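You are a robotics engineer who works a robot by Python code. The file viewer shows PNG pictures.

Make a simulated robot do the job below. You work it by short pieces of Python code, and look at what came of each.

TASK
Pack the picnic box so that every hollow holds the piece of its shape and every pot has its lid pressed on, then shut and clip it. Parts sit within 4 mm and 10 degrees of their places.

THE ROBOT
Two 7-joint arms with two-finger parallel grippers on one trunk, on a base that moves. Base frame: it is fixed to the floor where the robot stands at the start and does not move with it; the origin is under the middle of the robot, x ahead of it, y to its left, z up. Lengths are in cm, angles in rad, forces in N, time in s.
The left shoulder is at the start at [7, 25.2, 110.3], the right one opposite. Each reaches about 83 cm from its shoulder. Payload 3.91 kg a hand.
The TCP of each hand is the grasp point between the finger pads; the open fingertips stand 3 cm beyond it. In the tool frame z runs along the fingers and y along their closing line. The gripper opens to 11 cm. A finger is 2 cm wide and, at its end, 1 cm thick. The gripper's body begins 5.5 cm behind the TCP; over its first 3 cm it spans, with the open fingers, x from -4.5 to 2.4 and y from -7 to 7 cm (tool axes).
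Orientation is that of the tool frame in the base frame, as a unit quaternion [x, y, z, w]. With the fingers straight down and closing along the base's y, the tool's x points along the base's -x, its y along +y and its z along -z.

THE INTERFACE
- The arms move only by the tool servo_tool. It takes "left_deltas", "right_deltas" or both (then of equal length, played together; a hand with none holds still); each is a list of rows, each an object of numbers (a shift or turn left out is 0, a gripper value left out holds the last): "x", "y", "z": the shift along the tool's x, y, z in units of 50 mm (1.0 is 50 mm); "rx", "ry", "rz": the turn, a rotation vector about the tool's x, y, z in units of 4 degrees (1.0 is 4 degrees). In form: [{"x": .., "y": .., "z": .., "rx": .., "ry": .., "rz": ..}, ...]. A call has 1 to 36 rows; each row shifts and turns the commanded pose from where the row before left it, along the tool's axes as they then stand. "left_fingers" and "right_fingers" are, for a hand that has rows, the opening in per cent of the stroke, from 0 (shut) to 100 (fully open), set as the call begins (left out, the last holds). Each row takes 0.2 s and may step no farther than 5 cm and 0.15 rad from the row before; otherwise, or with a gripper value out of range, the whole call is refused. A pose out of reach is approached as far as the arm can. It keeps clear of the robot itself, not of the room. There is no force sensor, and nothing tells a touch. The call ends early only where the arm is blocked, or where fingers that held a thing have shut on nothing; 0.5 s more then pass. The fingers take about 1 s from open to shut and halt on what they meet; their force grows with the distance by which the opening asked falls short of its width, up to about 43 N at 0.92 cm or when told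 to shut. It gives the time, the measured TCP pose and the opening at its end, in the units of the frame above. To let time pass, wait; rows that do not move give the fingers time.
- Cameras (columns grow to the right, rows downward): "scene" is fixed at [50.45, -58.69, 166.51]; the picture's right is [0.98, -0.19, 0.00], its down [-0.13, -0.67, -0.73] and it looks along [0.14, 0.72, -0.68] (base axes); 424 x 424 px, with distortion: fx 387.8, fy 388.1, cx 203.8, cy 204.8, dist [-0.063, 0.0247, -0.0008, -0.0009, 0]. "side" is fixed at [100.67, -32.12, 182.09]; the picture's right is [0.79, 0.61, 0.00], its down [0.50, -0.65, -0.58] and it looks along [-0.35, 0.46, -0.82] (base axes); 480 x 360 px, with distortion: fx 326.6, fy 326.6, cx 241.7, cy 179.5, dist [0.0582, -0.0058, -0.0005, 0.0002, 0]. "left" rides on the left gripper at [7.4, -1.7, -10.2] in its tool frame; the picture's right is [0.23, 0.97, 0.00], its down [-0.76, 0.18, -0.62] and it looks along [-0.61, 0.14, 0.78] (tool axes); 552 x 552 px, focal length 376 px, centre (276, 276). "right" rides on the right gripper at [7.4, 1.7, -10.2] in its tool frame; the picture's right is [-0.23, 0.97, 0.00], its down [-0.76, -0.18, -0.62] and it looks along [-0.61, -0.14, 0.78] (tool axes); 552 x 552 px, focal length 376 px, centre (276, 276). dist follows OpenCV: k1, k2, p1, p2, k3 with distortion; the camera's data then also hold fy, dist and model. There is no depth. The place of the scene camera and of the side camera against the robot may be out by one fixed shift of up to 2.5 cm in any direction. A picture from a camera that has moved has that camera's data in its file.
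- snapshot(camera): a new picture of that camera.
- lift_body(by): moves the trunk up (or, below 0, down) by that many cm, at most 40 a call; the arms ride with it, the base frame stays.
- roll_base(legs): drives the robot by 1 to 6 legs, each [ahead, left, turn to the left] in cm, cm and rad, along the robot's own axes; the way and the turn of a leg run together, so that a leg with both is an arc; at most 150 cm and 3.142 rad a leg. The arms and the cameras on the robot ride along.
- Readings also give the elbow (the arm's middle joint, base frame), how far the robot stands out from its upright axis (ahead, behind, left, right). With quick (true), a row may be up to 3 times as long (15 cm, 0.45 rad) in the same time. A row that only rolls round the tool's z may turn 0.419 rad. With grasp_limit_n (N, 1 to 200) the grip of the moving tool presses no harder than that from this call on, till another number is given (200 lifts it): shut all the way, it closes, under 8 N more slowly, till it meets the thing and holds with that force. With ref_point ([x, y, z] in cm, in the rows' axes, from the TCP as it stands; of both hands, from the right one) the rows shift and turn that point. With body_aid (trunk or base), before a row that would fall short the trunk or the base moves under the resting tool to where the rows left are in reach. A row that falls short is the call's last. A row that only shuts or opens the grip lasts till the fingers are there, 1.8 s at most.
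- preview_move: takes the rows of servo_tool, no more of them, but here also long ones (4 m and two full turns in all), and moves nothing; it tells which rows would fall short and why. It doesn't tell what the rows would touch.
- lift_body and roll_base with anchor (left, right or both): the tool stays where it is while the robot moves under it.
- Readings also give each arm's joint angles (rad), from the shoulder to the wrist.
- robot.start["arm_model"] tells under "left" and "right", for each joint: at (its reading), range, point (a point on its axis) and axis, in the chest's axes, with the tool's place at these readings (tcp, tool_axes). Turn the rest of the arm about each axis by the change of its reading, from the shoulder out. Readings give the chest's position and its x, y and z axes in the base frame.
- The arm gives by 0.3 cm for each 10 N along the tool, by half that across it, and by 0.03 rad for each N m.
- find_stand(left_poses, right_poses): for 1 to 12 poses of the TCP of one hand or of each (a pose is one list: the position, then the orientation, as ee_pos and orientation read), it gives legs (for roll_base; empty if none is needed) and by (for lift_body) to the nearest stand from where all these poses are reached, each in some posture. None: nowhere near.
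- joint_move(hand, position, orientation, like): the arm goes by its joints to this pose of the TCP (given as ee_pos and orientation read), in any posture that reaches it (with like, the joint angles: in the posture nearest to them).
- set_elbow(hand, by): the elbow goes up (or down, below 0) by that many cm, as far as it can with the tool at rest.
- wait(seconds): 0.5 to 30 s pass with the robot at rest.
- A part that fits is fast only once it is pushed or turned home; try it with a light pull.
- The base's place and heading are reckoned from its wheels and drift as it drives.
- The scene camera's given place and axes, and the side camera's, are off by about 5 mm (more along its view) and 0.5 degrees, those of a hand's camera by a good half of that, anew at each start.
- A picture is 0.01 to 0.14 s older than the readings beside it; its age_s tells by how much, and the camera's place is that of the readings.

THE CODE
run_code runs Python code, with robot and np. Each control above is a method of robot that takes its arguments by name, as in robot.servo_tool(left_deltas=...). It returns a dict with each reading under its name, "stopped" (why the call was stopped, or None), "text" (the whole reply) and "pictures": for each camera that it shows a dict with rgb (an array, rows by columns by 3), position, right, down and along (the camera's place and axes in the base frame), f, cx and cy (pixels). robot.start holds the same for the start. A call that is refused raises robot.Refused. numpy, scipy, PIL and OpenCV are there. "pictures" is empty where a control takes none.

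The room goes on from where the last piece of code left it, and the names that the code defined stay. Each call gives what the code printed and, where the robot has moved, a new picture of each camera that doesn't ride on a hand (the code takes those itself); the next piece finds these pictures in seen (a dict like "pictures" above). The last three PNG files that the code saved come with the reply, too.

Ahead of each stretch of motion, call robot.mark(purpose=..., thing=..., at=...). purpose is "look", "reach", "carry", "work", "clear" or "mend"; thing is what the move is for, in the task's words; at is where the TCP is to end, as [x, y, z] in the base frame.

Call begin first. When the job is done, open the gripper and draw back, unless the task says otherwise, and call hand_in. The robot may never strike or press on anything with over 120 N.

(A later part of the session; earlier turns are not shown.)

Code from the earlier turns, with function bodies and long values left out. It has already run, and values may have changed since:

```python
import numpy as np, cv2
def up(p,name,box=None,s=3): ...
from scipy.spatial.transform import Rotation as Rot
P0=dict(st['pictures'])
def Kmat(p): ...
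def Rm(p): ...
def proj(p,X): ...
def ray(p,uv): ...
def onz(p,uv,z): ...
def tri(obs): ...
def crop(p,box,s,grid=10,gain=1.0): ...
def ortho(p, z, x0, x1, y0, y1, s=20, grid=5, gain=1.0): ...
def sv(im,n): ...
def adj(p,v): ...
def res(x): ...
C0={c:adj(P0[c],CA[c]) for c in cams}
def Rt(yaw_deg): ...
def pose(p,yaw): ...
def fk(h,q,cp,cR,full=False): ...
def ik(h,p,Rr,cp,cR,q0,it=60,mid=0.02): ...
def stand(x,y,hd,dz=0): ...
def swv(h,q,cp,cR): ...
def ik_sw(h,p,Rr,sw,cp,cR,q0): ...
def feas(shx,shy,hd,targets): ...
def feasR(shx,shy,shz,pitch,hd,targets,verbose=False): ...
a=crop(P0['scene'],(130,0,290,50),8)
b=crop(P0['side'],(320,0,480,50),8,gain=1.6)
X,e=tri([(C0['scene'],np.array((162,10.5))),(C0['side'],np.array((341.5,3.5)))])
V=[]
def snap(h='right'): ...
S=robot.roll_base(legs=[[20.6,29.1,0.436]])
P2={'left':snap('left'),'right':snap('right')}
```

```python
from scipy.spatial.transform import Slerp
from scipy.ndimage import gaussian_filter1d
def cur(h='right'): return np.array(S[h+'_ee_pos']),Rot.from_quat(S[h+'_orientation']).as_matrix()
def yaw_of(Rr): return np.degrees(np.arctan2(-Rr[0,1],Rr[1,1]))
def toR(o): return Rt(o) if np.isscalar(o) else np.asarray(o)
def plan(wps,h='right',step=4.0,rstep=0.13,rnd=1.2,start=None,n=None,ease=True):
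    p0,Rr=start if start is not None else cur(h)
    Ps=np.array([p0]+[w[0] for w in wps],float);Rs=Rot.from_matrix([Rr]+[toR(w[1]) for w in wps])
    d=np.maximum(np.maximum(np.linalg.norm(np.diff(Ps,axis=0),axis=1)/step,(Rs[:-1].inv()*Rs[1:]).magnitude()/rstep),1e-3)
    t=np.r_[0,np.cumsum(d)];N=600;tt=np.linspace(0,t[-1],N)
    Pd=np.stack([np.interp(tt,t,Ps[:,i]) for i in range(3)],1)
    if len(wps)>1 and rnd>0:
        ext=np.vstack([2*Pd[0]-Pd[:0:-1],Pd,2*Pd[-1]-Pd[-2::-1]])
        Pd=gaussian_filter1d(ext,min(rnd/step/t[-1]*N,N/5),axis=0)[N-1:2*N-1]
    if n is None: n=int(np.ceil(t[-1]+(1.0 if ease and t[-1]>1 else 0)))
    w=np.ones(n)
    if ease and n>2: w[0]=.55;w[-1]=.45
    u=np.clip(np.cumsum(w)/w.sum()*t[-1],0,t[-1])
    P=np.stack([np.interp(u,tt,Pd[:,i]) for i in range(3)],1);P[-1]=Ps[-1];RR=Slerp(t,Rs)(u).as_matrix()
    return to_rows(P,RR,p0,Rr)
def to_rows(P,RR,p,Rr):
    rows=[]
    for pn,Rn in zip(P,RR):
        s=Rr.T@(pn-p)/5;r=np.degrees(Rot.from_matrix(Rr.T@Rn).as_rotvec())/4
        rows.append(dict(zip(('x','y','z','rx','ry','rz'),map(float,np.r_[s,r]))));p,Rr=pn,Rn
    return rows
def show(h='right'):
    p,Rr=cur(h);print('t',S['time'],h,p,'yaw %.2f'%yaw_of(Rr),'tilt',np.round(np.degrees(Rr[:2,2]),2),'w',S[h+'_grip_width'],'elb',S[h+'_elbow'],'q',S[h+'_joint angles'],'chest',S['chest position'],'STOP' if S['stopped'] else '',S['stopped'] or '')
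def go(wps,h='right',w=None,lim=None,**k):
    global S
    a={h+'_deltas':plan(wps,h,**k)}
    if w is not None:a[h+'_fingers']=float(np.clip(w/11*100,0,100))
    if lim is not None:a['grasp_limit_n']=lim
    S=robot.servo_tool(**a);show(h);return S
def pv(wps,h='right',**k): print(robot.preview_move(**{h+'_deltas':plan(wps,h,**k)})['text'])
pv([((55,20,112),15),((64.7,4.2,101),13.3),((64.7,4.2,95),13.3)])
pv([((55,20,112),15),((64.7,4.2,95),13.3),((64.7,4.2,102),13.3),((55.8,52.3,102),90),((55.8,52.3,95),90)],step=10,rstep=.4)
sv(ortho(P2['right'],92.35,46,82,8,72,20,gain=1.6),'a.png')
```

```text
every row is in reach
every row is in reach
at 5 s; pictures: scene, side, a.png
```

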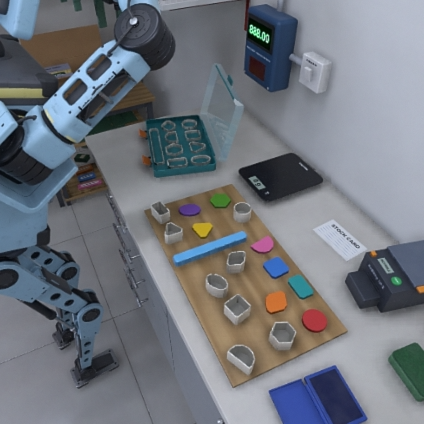

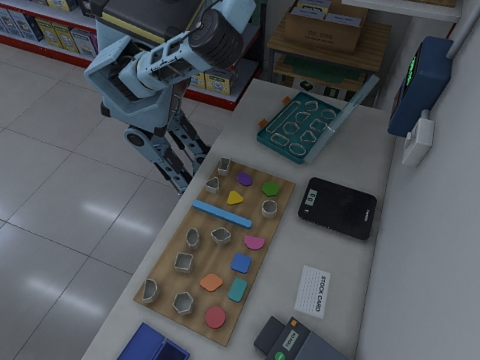

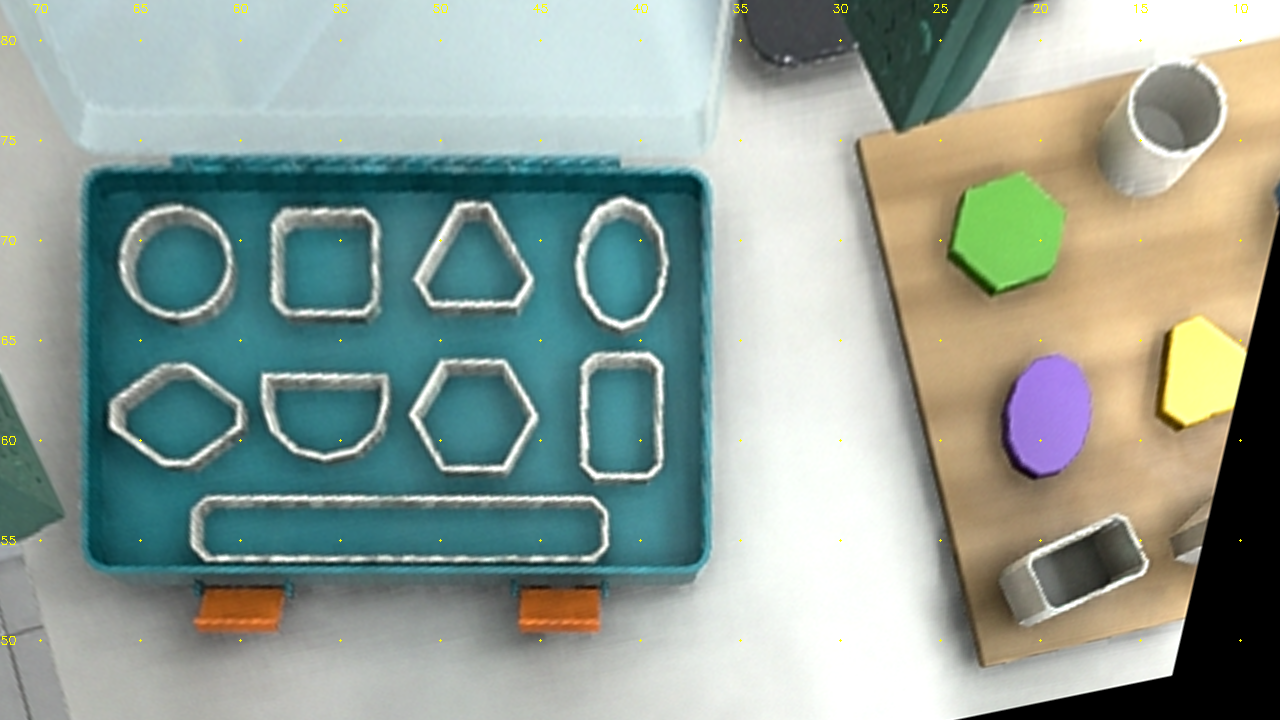

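```python
robot.mark(purpose='reach',thing='blue bar',at=[64.3,4.0,95])
go([((57.5,21,113),17)]);A1=snap()
go([((64.3,4.0,103),13.3)]);A2=snap()
sv(np.hstack([A1['rgb'],A2['rgb']]),'a.png')
sv(crop(A2,(0,0,552,380),2.5,grid=0,gain=1.4),'b.png')
for p in (A1,A2):
    Rr=Rot.from_quat(p['q']).as_matrix();print(p['position'],Rr.T@(p['position']-p['tcp']),Rm(p)@Rr,p['age_s'])
```

```text
t 7.7 right [ 57.45  21.08 112.89] yaw 17.02 tilt [0.34 0.05] w 10.99 elb [53.68, -9.08, 127.01] q [2.248, 1.133, -1.614, 2.229, -1.274, 1.703, -1.897] chest [14.94, 32.67, 121.81]  
t 9.5 right [ 64.32   3.92 103.19] yaw 13.33 tilt [-0.35  0.07] w 10.99 elb [43.25, -18.53, 120.98] q [2.018, 1.588, -1.672, 2.075, -1.552, 1.604, -2.457] chest [14.93, 32.65, 121.81]  
[ 49.72  20.59 123.1 ] [  7.47409214   1.7852332  -10.25611959] [[-0.2251871   0.97436189  0.00177104]
 [-0.76358677 -0.17546253 -0.62132441]
 [-0.60512905 -0.14122417  0.78353022]] 0.023
[ 56.64   3.76 113.31] [  7.56793149   1.64156344 -10.07244173] [[-0.22562679  0.97422615  0.0010216 ]
 [-0.7607845  -0.17547468 -0.62484172]
 [-0.60855073 -0.14179288  0.7807489 ]] 0.02
at 9 s; pictures: scene, side, a.png, b.png
```

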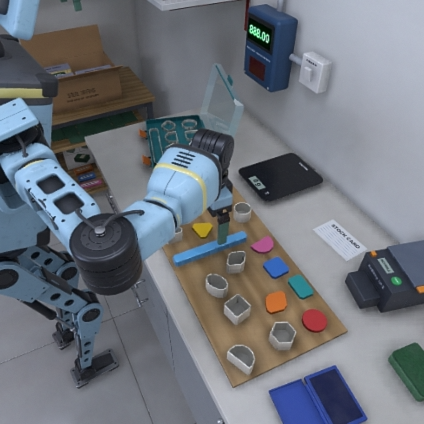

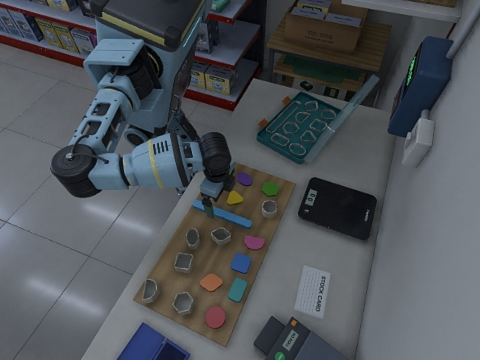

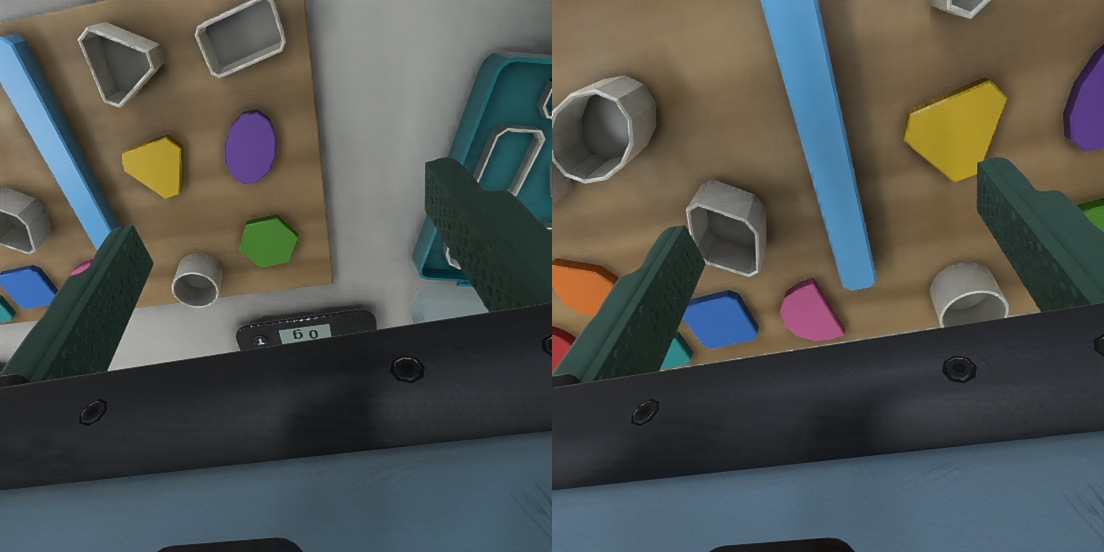

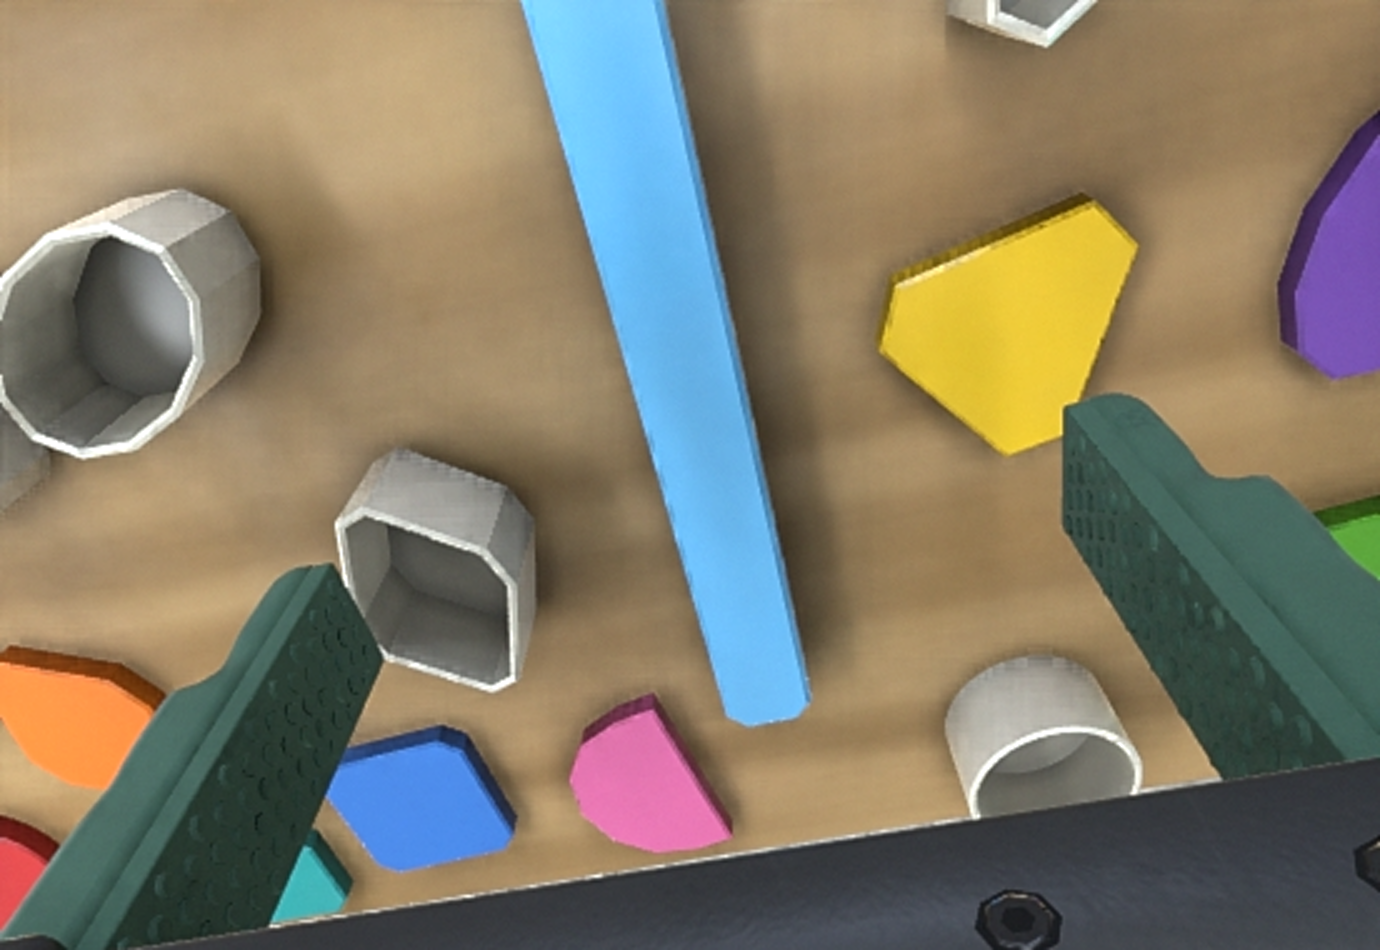

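```python
r=robot.snapshot(camera='right');print(r['text'],r['taken'],r['pictures']['right']['position'])
print(fk('right',S['right_joint angles'],np.array(S['chest position']),np.array(S['chest axes']).T))
sv(ortho(A2,91.85,56,86,-20,24,30,gain=1.4),'a.png')
sv(ortho(A1,91.85,48,84,-8,32,30,gain=1.4),'b.png')
sv(np.vstack([ortho(A2,94.25,59,79,-12,24,36,gain=1.4),ortho(A1,94.25,49,60,-12,24,36,gain=1.4)]),'c.png')
```

```text
taken  [ 56.64   3.76 113.31]
(array([ 64.20281354,   3.80473965, 103.22644834]), array([[-0.97322848, -0.2299566 , -0.00429982],
       [-0.23001495,  0.97318282,  0.00102305],
       [ 0.00396866,  0.00196402, -1.0000206 ]]))
at 9 s; pictures: a.png, b.png, c.png
```

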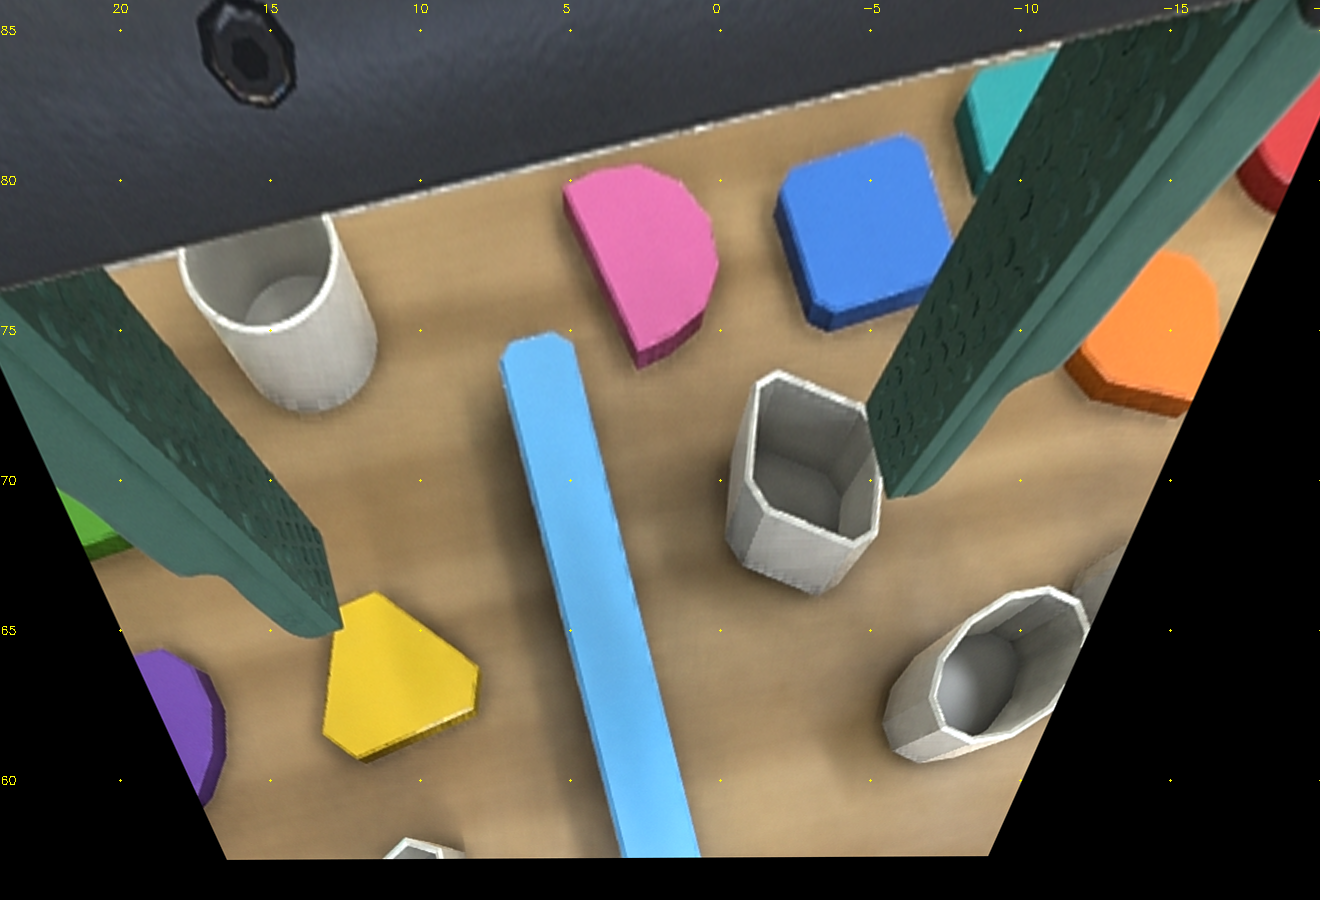

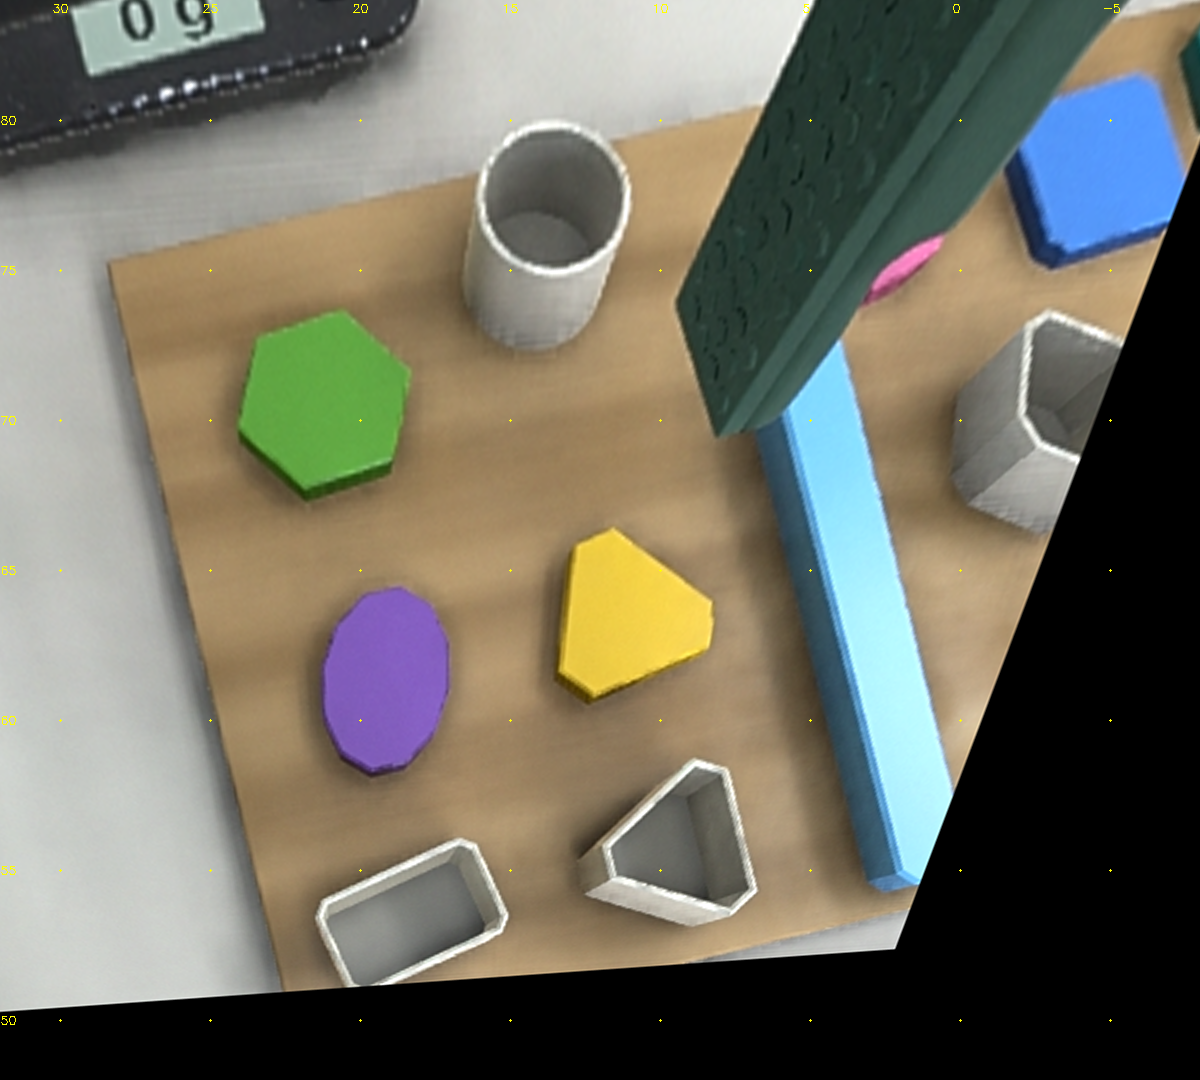

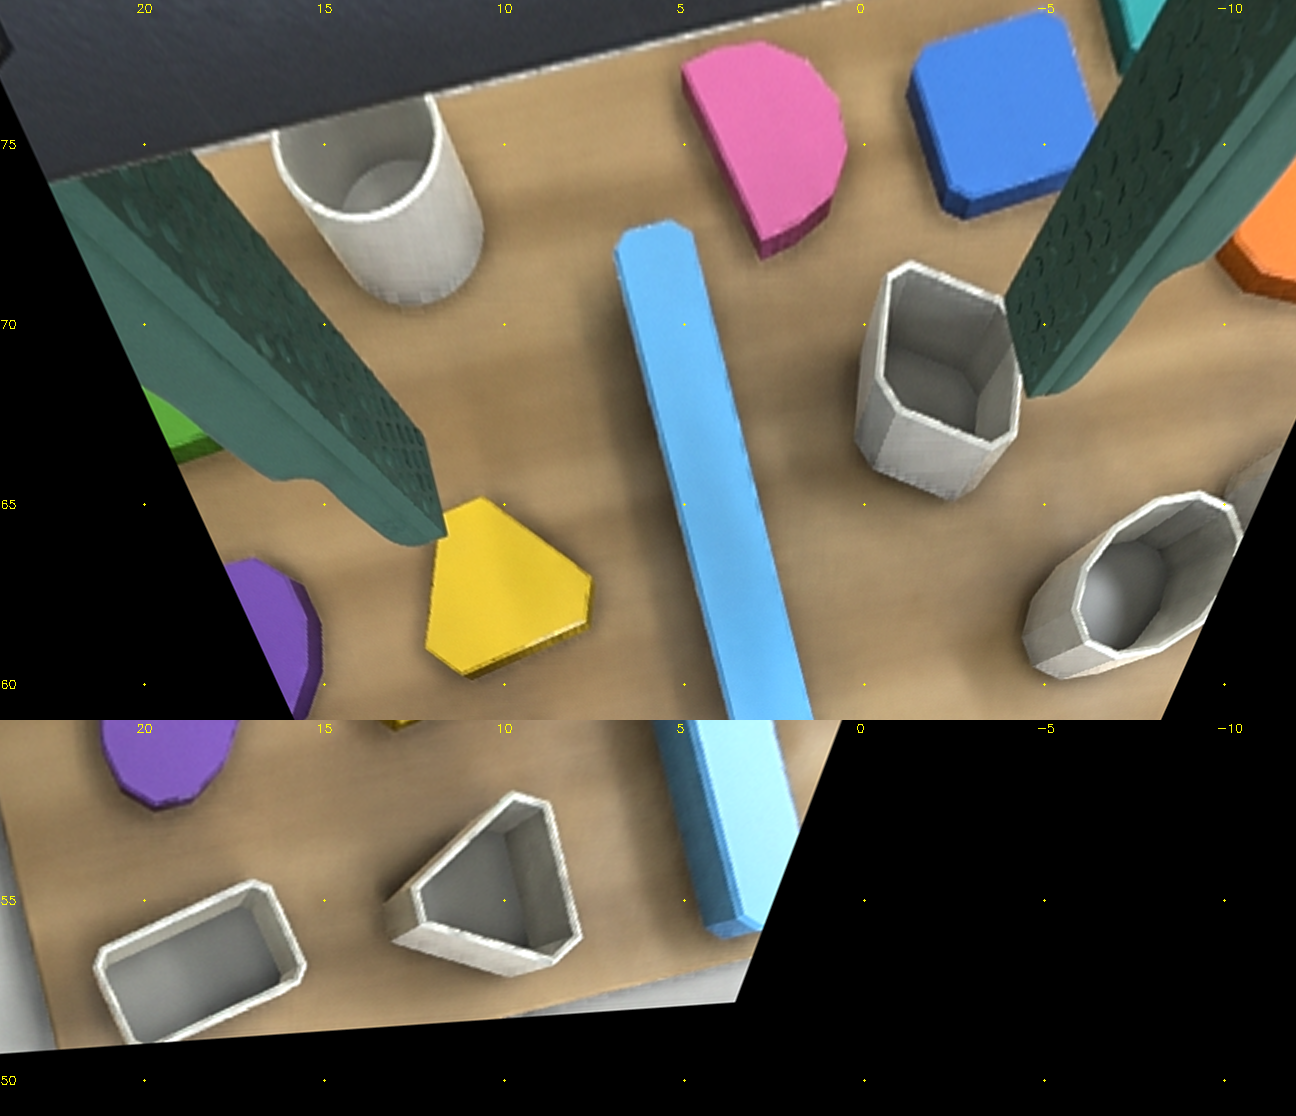

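```python
from scipy.ndimage import map_coordinates
from matplotlib.path import Path as MPath
```

```text
Traceback (most recent call last):
  File "code18", line 3, in <module>
    from matplotlib.path import Path as MPath
ModuleNotFoundError: No module named 'matplotlib'
at 9 s; pictures: none, as the robot has not moved
```

```python
from scipy.ndimage import map_coordinates
import copy,time
# parameter store: name -> array ; priors: name -> (mean, sigma)
G={};PR={}
def par(n,v,s): G[n]=np.array(v,float).ravel();PR[n]=(G[n].copy(),np.broadcast_to(np.array(s,float),G[n].shape).copy())
par('s_rect',[2.8,1.6,2.83],.3);par('s_bar',[9.95,1.15,7.55],.3);par('s_tri',[2.55,1.6],.3);par('s_hex',[2.25],.3);par('s_sq',[2.15,2.76],.3)
par('s_round',[2.35],.3);par('s_oval',[2.8,1.8],.3);par('s_dia',[2.9,2.15,1.98,.93],[.3,.3,.3,.1]);par('s_D',[1.7,2.7,1.7],.3)
par('z',[90.9,3.35,.8,2.0,92.35],[.5,.3,.2,.3,.5]) # board, pot h, lid h, bar h, hollow rim
par('off',[.3,.35],.2) # lid outer, hollow rim centre
par('ext',np.zeros(6),[.25]*3+[.005]*3)
def lines_from(v):
    e=np.roll(v,-1,0)-v;n=np.c_[e[:,1],-e[:,0]];n/=np.linalg.norm(n,axis=1,keepdims=True);return np.arctan2(n[:,1],n[:,0]),(n*v).sum(1)
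def shape(k,off=0,G=G):
    s=G['s_'+k];r=np.radians
    if k in('rect','bar'): a=r(np.arange(8)*45);d=np.array([s[0],s[2],s[1],s[2]]*2)
    elif k=='tri': a=r(np.arange(6)*60);d=np.array([s[0],s[1]]*3)
    elif k=='hex': a=r(np.arange(6)*60+30);d=np.full(6,s[0])
    elif k=='sq': a=r(np.arange(8)*45);d=np.array([s[0],s[1]]*4)
    elif k=='round': a=r(np.arange(36)*10);d=np.full(36,s[0])
    elif k=='oval': t=r(np.arange(12)*30);a,d=lines_from(np.c_[s[0]*np.cos(t),s[1]*np.sin(t)])
    elif k=='dia': a=np.array([0,s[3],np.pi/2,np.pi-s[3]]);a=np.r_[a,a+np.pi];d=np.array([s[0],s[2],s[1],s[2]]*2)
    elif k=='D': t=r(np.linspace(-90,90,9));a,d=lines_from(np.c_[-s[0]+(s[0]+s[2])*np.cos(t),s[1]*np.sin(t)])
    d=d+off;a0=np.roll(a,1);d0=np.roll(d,1);det=np.sin(a-a0)
    return np.c_[(d0*np.sin(a)-d*np.sin(a0))/det,(d*np.cos(a0)-d0*np.cos(a))/det]
def rot2(t): t=np.radians(t);return np.array([[np.cos(t),-np.sin(t)],[np.sin(t),np.cos(t)]])
sh0=np.array([-.45,-.25,0])
for k,v in dict(round=(75.6,14.8,0),rect=(53.8,18.8,-65),tri=(55.9,10.3,103),dia=(69.7,-1.9,34.6),oval=(63.5,-7.8,-45),sq=(66.55,-14.5,30),hex=(74.05,-22.55,-8),D=(64.5,-25.6,52)).items(): par('P_'+k,v+sh0,[2,2,20])
for k,v in dict(hex=(71.2,21.4,-17),oval=(61.9,19.4,-13),tri=(63.9,11.35,22),D=(78.0,2.6,-65),sq=(79.05,-4.5,15),rect=(82.9,-10.9,-77),round=(82.7,-19.9,0),dia=(76,-13.8,40)).items(): par('L_'+k,v+sh0,[2,2,20])
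par('B_bar',(64.3,3.95,13.3),[2,2,20]);par('box',(65,52.05,0),[2,2,20]);par('pitch',(3.78,7.42,9.45),.2)
HL=dict(oval=(1,-1.5,0),tri=(1,-.5,0),sq=(1,.5,0),round=(1,1.5,0),rect=(-1,-1.5,0),hex=(-1,-.5,90),D=(-1,.5,180),dia=(-1,1.5,90),bar=(0,0,90))
for k in HL: par('h_'+k,(0,0),[.5 if k in('tri','D') else .03,.03])
def opose(o,G=G):
    if o[0]!='H': return G[o]
    k=o[2:];i,j,t=HL[k];p=G['pitch'];l=np.array([-p[2] if k=='bar' else i*p[0],j*p[1]])+G['h_'+k];b=G['box']
    return np.r_[b[:2]+rot2(b[2])@l,b[2]+t]
WALL=.18
def curves(o,G=G):
    z=G['z'];f=G['off']
    if o[0]=='P': return [('ridge',-WALL/2,z[0]+z[1]),('bot',0,z[0])]
    if o[0]=='L': return [('top',f[0],z[0]+z[2]),('bot',f[0],z[0])]
    if o[0]=='B': return [('top',0,z[0]+z[3]),('bot',0,z[0])]
    if o[0]=='H': return [('ridge',f[1],z[4])]
def verts(o,ci,G=G):
    _,off,z=curves(o,G)[ci];ps=opose(o,G);v=shape(o[2:],off,G)@rot2(ps[2]).T+ps[:2];return np.c_[v,np.full(len(v),z)]
# nominal camera in tool
Rc=np.array([[-.2270,.9739,0],[-.7622,-.1776,-.6225],[-.6062,-.1413,.7826]]);u_,_,v_=np.linalg.svd(Rc);Rc=u_@v_;tc=np.array([7.4,1.7,-10.2])
def vid(p):
    if 'id' not in p:
        p['id']='v%d'%sum(k[0]=='v' for k in G);par(p['id'],np.zeros(6),[.06]*3+[.002]*3)
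        u_,_,v_=np.linalg.svd(Rm(p).T@Rc);Ra=u_@v_;pa=p['position']-Ra@tc
        p['R']=Rot.from_matrix([Ra,Rot.from_quat(p['q']).as_matrix()]).mean().as_matrix();p['p']=(pa+p['tcp'])/2
        p['img']=cv2.GaussianBlur(p['rgb'].astype(np.float32),(0,0),.7)
    return p['id']
def tool(p,G=G):
    v=G[vid(p)];return p['p']+v[:3],cv2.Rodrigues(v[3:])[0]@p['R']
def camT(G=G):
    e=G['ext'];return tc+e[:3],Rc@cv2.Rodrigues(e[3:])[0].T
def pjT(X,G=G):
    t,Rr=camT(G);c=(X-t)@Rr.T;return 376.5*c[...,:2]/c[...,2:]+275.5
def cam(p,G=G):
    tp,TR=tool(p,G);t,Rr=camT(G);M=Rr@TR.T
    return dict(position=tp+TR@t,right=M[0],down=M[1],along=M[2],f=376.5,cx=275.5,cy=275.5,rgb=p['rgb'])
def handmask(p):
    m=np.zeros((552,552),np.uint8);cv2.fillPoly(m,[np.array([[0,379],[552,297],[552,552],[0,552]])],1);w=p['w']/2
    for s in(1,-1):
        for z0,z1,t in((-.5,3.1,1.25),(-5.5,.6,2.3)):
            X=np.array([[x,s*y,z] for x in(-1.15,1.15) for y in(w-.05,w+t) for z in(z0,z1)]);cv2.fillConvexPoly(m,cv2.convexHull(pjT(X).astype(np.int32)),1)
    return cv2.dilate(m,np.ones((7,7)))
def VT(p,o,ci,G=G): return verts(o,ci,G)
def hull_of(p,o):
    X=np.vstack([VT(p,o,i) for i in range(len(curves(o)))]);c=cam(p)
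    if ((X-c['position'])@c['along']).min()<2: return None,1e9
    return cv2.convexHull(proj(c,X).astype(np.int32)),np.linalg.norm(X.mean(0)-c['position'])
def measure(p,objs,rng=6,occ=None):
    c=cam(p);hm=handmask(p);out=[];H={o:hull_of(p,o) for o in set(objs)|set(occ or [])}
    for o in objs:
        if H[o][0] is None: continue
        m=hm.copy()
        for o2,(h,d) in H.items():
            if o2!=o and o2[0]!='H' and h is not None and (d<H[o][1] or (o2[0]=='T' and o[0]!='T')) and o[0]!='T': cv2.fillConvexPoly(m,h,1);cv2.polylines(m,[h],True,1,7)
        for ci,(ty,off,z) in enumerate(curves(o)):
            v=VT(p,o,ci);e=np.roll(v,-1,0)-v;Ln=np.linalg.norm(e,axis=1);ei=[];fr=[]
            for i,l in enumerate(Ln):
                n=max(1,int((l-.2)/(.3 if l<8 else .7)));ei+=[i]*n;fr+=list(.5+((np.arange(n)+.5)/n-.5)*(l-.2)/l)
            ei=np.array(ei);fr=np.array(fr);X=v[ei]+e[ei]*fr[:,None];t=e[ei]/Ln[ei,None];nw=np.c_[t[:,1],-t[:,0],0*fr]
            uv=proj(c,X);tu=proj(c,X+.05*t)-uv;n=np.c_[tu[:,1],-tu[:,0]];n/=np.linalg.norm(n,axis=1,keepdims=True)
            sc=((proj(c,X+.05*nw)-uv)*n).sum(1)/.05;n*=np.sign(sc)[:,None];sc=abs(sc)
            dn=((proj(c,X-[0,0,.05])-uv)*n).sum(1)/.05   # px outward per cm down: >0 where the side is seen
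            ok=(uv>4).all(1)&(uv<547).all(1);ii=np.clip(uv.round().astype(int),0,551);ok&=m[ii[:,1],ii[:,0]]==0
            hh=.8 if (o[0] in 'LT' and ci<2 and o[2:]!='bar') else 2.
            if ty=='bot': ok&=dn*hh>4
            if ty=='top': ok&=(dn*hh>4)|(dn<0)
            if not ok.any(): continue
            ei,fr,uv,n,sc,dn=ei[ok],fr[ok],uv[ok],n[ok],sc[ok],dn[ok];s=np.arange(-rng,rng+.01,.1)
            def samp(d):
                Q=uv[:,None]+n[:,None]*(s[None]+np.reshape(d,(-1,1)))[...,None];T=np.c_[n[:,1],-n[:,0]][:,None]
                return sum(cv2.remap(p['img'],(Q+k*T)[...,0].astype(np.float32),(Q+k*T)[...,1].astype(np.float32),cv2.INTER_CUBIC) for k in(-1,0,1))/3
            def gr(d): return samp(d+.7)-samp(d-.7)
            if ty=='ridge': w=np.maximum(sc*WALL/2,.8);Rs=(gr(-w)-gr(w))[...,0]
            else: Rs=np.linalg.norm(gr(0*sc),axis=2)
            Rs=gaussian_filter1d(Rs,3,axis=1)
            pk=np.zeros_like(Rs,bool);pk[:,1:-1]=(Rs[:,1:-1]>=Rs[:,:-2])&(Rs[:,1:-1]>Rs[:,2:])
            sco=np.where(pk,Rs*np.exp(-.5*(s/(rng*.7))**2),0);j=sco.argmax(1);g=sco.max(1)>5
            if g.any(): out.append((p,o,ci,ei[g],fr[g],(uv+n*s[j][:,None])[g],n[g]))
    return out
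def resid(ms,G=G):
    cs={};r=[]
    for p,o,ci,ei,fr,uv,n in ms:
        if p['id'] not in cs: cs[p['id']]=cam(p,G)
        v=VT(p,o,ci,G);X=v[ei]+(np.roll(v,-1,0)-v)[ei]*fr[:,None];r.append(((proj(cs[p['id']],X)-uv)*n).sum(1))
    return r
def solve(ms,free,extra=None,its=4,sig=.8,c=.7):
    sz=[len(G[k]) for k in free];ix=np.r_[0,np.cumsum(sz)]
    mu=np.concatenate([PR[k][0] for k in free]);sg=np.concatenate([PR[k][1] for k in free])
    def put(x):
        for i,k in enumerate(free):G[k]=x[ix[i]:ix[i+1]].copy()
    x=np.concatenate([G[k] for k in free]);off=np.r_[0,np.cumsum([len(m[3]) for m in ms])]
    def dep(k,m):
        o=m[1]
        if k[0]=='v':return m[0]['id']==k
        if k[:2] in('s_','h_'):return o[2:]==k[2:]
        if k[1:2]=='_':return o==k
        return True
    for it in range(its):
        put(x);r=np.concatenate(resid(ms));J=np.zeros((len(r),len(x)));re=extra() if extra else np.zeros(0);Je=np.zeros((len(re),len(x)))
        for i,k in enumerate(free):
            sel=[j for j,m in enumerate(ms) if dep(k,m)]
            for a in range(ix[i],ix[i+1]):
                y=x.copy();y[a]+=1e-5;put(y)
                for j,rr in zip(sel,resid([ms[j] for j in sel])):J[off[j]:off[j+1],a]=(rr-r[off[j]:off[j+1]])/1e-5
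                if extra:Je[:,a]=(extra()-re)/1e-5
        dx=np.zeros(len(x))
        for cc in(4*c,2*c,c,c,c):
            w=1/(1+((r+J@dx)/cc)**2)/sig**2;Hs=J.T@(J*w[:,None])+np.diag(1/sg**2)+Je.T@Je
            dx=-np.linalg.solve(Hs,J.T@(w*r)+(x-mu)/sg**2+Je.T@re)
        x=x+dx
        if abs(J@dx).max()<.3:break
    put(x);r=np.concatenate(resid(ms));sd=np.sqrt(np.diag(np.linalg.inv(Hs)))
    return dict(n=len(r),med=round(float(np.median(abs(r))),2),inl=round(float((abs(r)<1).mean()),2)),{k:sd[ix[i]:ix[i+1]] for i,k in enumerate(free)}
def overlay(p,objs,ms=None,box=(0,0,552,385),s=2.5,gain=1.4):
    im=crop(p,box,s,grid=0,gain=gain);c=cam(p);f=lambda uv:np.round(((uv-box[:2]+.5)*s-.5)*16).astype(np.int32)
    for o in objs:
        if hull_of(p,o)[0] is None: continue
        for ci in range(len(curves(o))): cv2.polylines(im,[f(proj(c,VT(p,o,ci)))],True,[(255,0,0),(0,255,255),(255,0,255)][ci],1,cv2.LINE_AA,4)
    for m in ms or []:
        if m[0] is p:
            for uv in f(m[5]):cv2.circle(im,tuple(map(int,uv)),20,(0,255,0),-1,cv2.LINE_AA,4)
    return im
ALL=[k for k in G if k[:2] in('P_','L_','B_')]+['H_'+k for k in HL]
A0=P2['right'];views=[A0,A1,A2]
for p in views:vid(p)
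t0=time.time()
for rng,fr in((6,0),(4,1),(3,1),(2.5,1)):
    ms=sum([measure(p,ALL,rng*(.6 if p is A0 else 1)) for p in views],[])
    free=[k for k in G if fr or k[0]=='v' or k[:2] in('P_','L_','B_') or k=='box']
    info,sd=solve(ms,free);print(info,time.time()-t0)
for k in G:print(k,np.round(G[k],3),np.round(sd[k],2))
sv(overlay(A0,ALL,None,(0,20,440,270),3.2),'a.png');sv(overlay(A1,ALL),'b.png');sv(overlay(A2,ALL),'c.png')
```

```text
{'n': 1370, 'med': 0.29, 'inl': 0.88} 0.40250611305236816
{'n': 1343, 'med': 0.13, 'inl': 0.96} 1.01877760887146
{'n': 1351, 'med': 0.12, 'inl': 0.97} 1.6222858428955078
{'n': 1355, 'med': 0.11, 'inl': 0.97} 2.0600199699401855
s_rect [2.689 1.592 2.748] [0.01 0.01 0.02]
s_bar [9.936 1.158 7.531] [0.04 0.01 0.03]
s_tri [2.522 1.728] [0.01 0.01]
s_hex [2.337] [0.01]
s_sq [2.216 2.836] [0.01 0.03]
s_round [2.325] [0.02]
s_oval [2.78  1.838] [0.02 0.01]
s_dia [2.813 2.083 1.999 0.934] [0.02 0.02 0.01 0.01]
s_D [1.682 2.836 1.721] [0.2  0.04 0.2 ]
z [91.081  3.244  0.785  1.917 92.455] [0.21 0.02 0.02 0.04 0.22]
off [0.27  0.314] [0.01 0.01]
ext [-0.036  0.034  0.069  0.003  0.006  0.001] [0.22 0.22 0.21 0.   0.   0.  ]
P_round [75.028 13.999  3.764] [0.25 0.24 5.39]
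P_rect [ 53.097  18.309 -65.637] [0.23 0.23 0.4 ]
P_tri [ 55.32    9.9   103.641] [0.23 0.23 0.46]
P_dia [69.028 -2.326 31.713] [0.24 0.24 0.54]
P_oval [ 62.976  -8.093 -47.091] [0.23 0.24 0.71]
P_sq [ 66.107 -14.723  30.   ] [ 1.93  0.57 20.  ]
P_hex [ 73.6 -22.8  -8. ] [ 2.  2. 20.]
P_D [ 64.05 -25.85  52.  ] [ 2.  2. 20.]
L_hex [ 70.514  21.034 -12.216] [0.25 0.24 0.93]
L_oval [61.295 18.985 -8.529] [0.23 0.23 0.75]
L_tri [63.44  11.017 23.806] [0.23 0.23 0.43]
L_D [ 77.547   2.088 -73.202] [0.27 0.31 3.12]
L_sq [78.383 -4.863 17.268] [0.25 0.25 0.6 ]
L_rect [ 82.603 -11.163 -77.251] [0.28 0.26 2.68]
L_round [ 82.02  -20.017   0.   ] [ 1.03  1.74 20.  ]
L_dia [ 75.184 -14.243  41.201] [0.25 0.26 1.48]
B_bar [64.058  3.719 14.1  ] [0.24 0.23 0.21]
box [ 6.4757e+01  5.1701e+01 -6.1000e-02] [0.27 0.25 0.17]
pitch [3.791 7.388 9.427] [0.02 0.02 0.04]
h_oval [-0.001  0.001] [0.03 0.02]
h_tri [-0.005  0.003] [0.04 0.02]
h_sq [-0.    -0.002] [0.02 0.02]
h_round [0.001 0.003] [0.03 0.03]
h_rect [-0.005  0.002] [0.02 0.02]
h_hex [0.002 0.   ] [0.02 0.02]
h_D [-0.092  0.003] [0.2  0.02]
h_dia [0.003 0.001] [0.02 0.02]
h_bar [ 0.001 -0.01 ] [0.03 0.02]
v0 [ 0.005  0.005  0.016  0.    -0.001 -0.   ] [0.06 0.06 0.06 0.   0.   0.  ]
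v1 [-0.017 -0.022 -0.016 -0.001  0.     0.   ] [0.04 0.04 0.04 0.   0.   0.  ]
v2 [ 0.014  0.019 -0.005  0.     0.001  0.   ] [0.05 0.05 0.05 0.   0.   0.  ]
at 9 s; pictures: a.png, b.png, c.png
```

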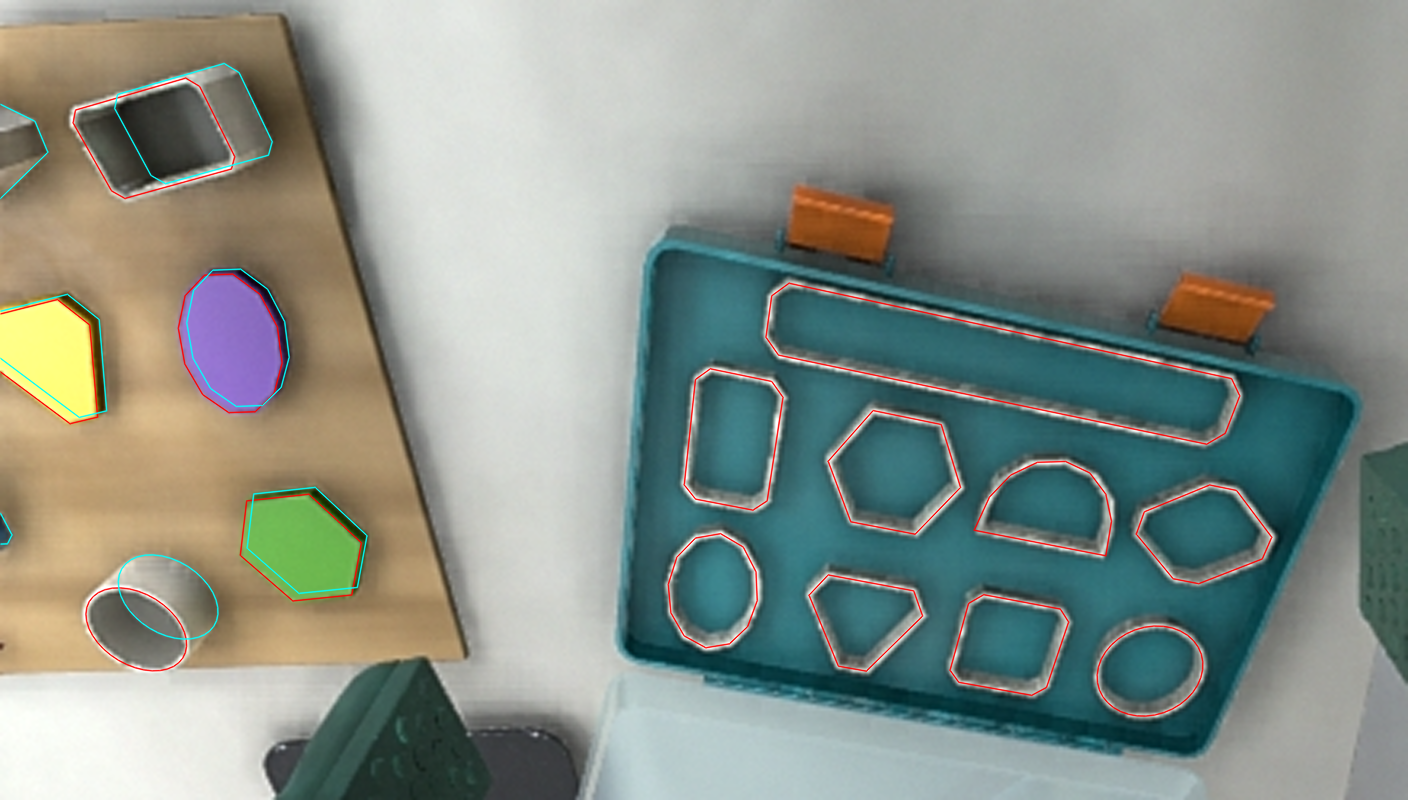

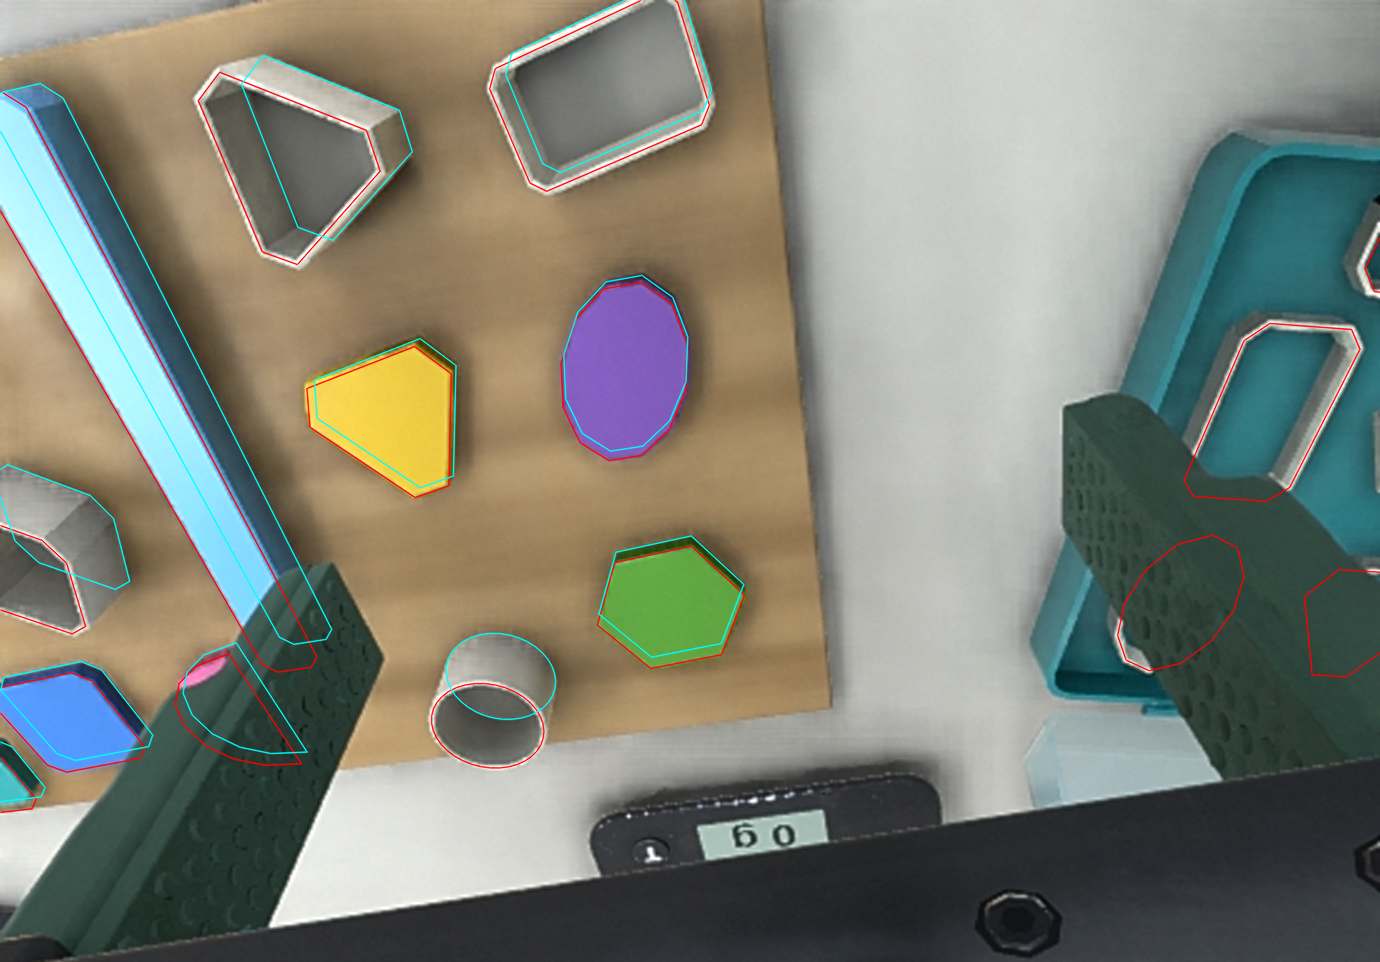

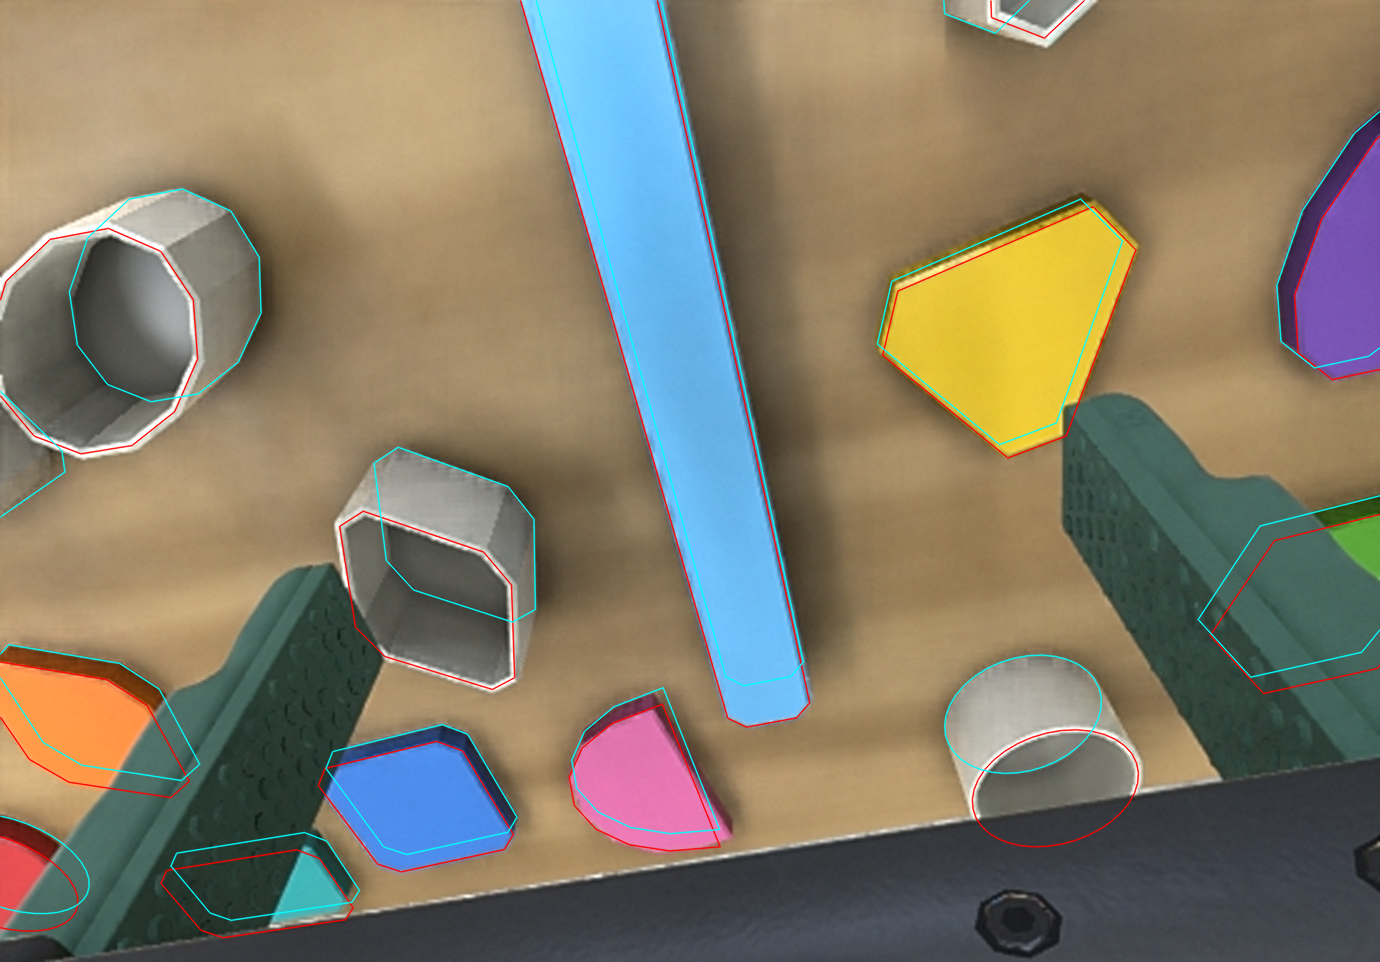

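```python
w=A2['w']/2
for s in(1,-1):
    for x in(1,-1): print(s,x,pjT(np.array([x,s*w,3.])),pjT(np.array([x,s*w,-1.])))
a=crop(A1,(410,145,470,225),10,grid=5,gain=1.8);b=crop(A1,(105,205,165,285),10,grid=5,gain=1.8)
sv(np.hstack([a,b]),'a.png')
```

```text
1 1 [418.65436646 167.33595852] [461.0245093  223.85453511]
1 -1 [418.61857931 215.07425606] [456.61020912 278.63422275]
-1 1 [138.46785746 226.67846075] [102.13562677 291.23752826]
-1 -1 [158.98844173 265.44188903] [130.82294383 333.33951315]
at 9 s; pictures: a.png
```

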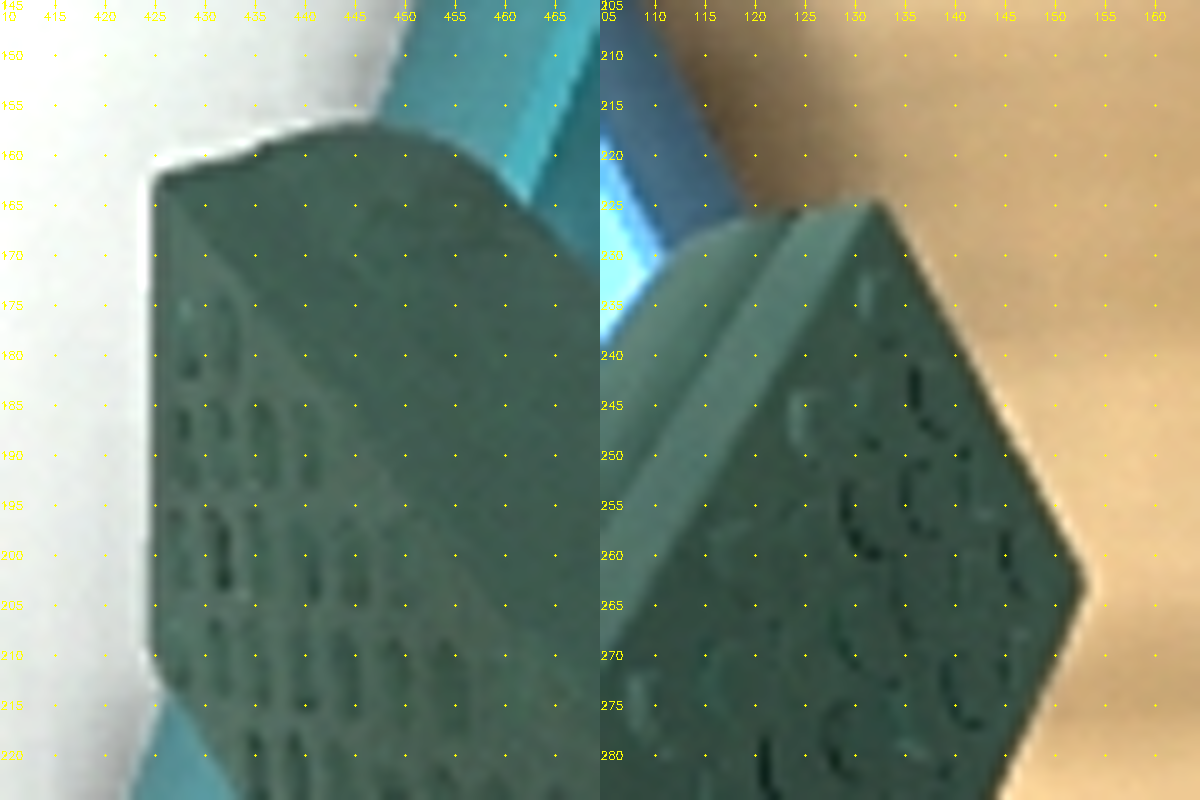

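```python
tips=np.array([(424.7,162),(424.7,211.5),(132.3,224.5),(153.3,263)])
def toolcam(e=None):
    t,Rr=camT(G if e is None else {'ext':np.array(e,float)});return dict(position=t,right=Rr[0],down=Rr[1],along=Rr[2],f=376.5,cx=275.5,cy=275.5)
for e in(None,np.zeros(6)):
    for z in(3,2.7,2.5):print(z,np.round(onz(toolcam(e),tips,z)[:,:2],2).tolist())
for p in V:
    Rr=Rot.from_quat(p['q']).as_matrix();print(p['h'],Rr.T@(p['position']-p['tcp']))
sv(crop(A1,(400,40,552,310),5,grid=10,gain=1.8),'a.png')
```

```text
3 [[1.15, 5.71], [-0.89, 5.73], [1.15, -5.69], [-0.82, -5.68]]
2.7 [[1.3, 5.61], [-0.7, 5.63], [1.29, -5.52], [-0.63, -5.51]]
2.5 [[1.39, 5.55], [-0.58, 5.57], [1.39, -5.41], [-0.51, -5.4]]
3 [[1.05, 5.76], [-1.02, 5.78], [1.06, -5.73], [-0.94, -5.72]]
2.7 [[1.2, 5.66], [-0.83, 5.69], [1.2, -5.56], [-0.75, -5.55]]
2.5 [[1.3, 5.6], [-0.7, 5.63], [1.3, -5.44], [-0.62, -5.44]]
left [  7.36336483  -1.66483327 -10.22336483]
right [  7.38711133   1.81542386 -10.15337493]
left [  7.16815148  -1.77275715 -10.36327344]
right [  7.3934276    1.86089361 -10.18954873]
right [  7.47409214   1.7852332  -10.25611959]
right [  7.56793149   1.64156344 -10.07244173]
at 9 s; pictures: a.png
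```

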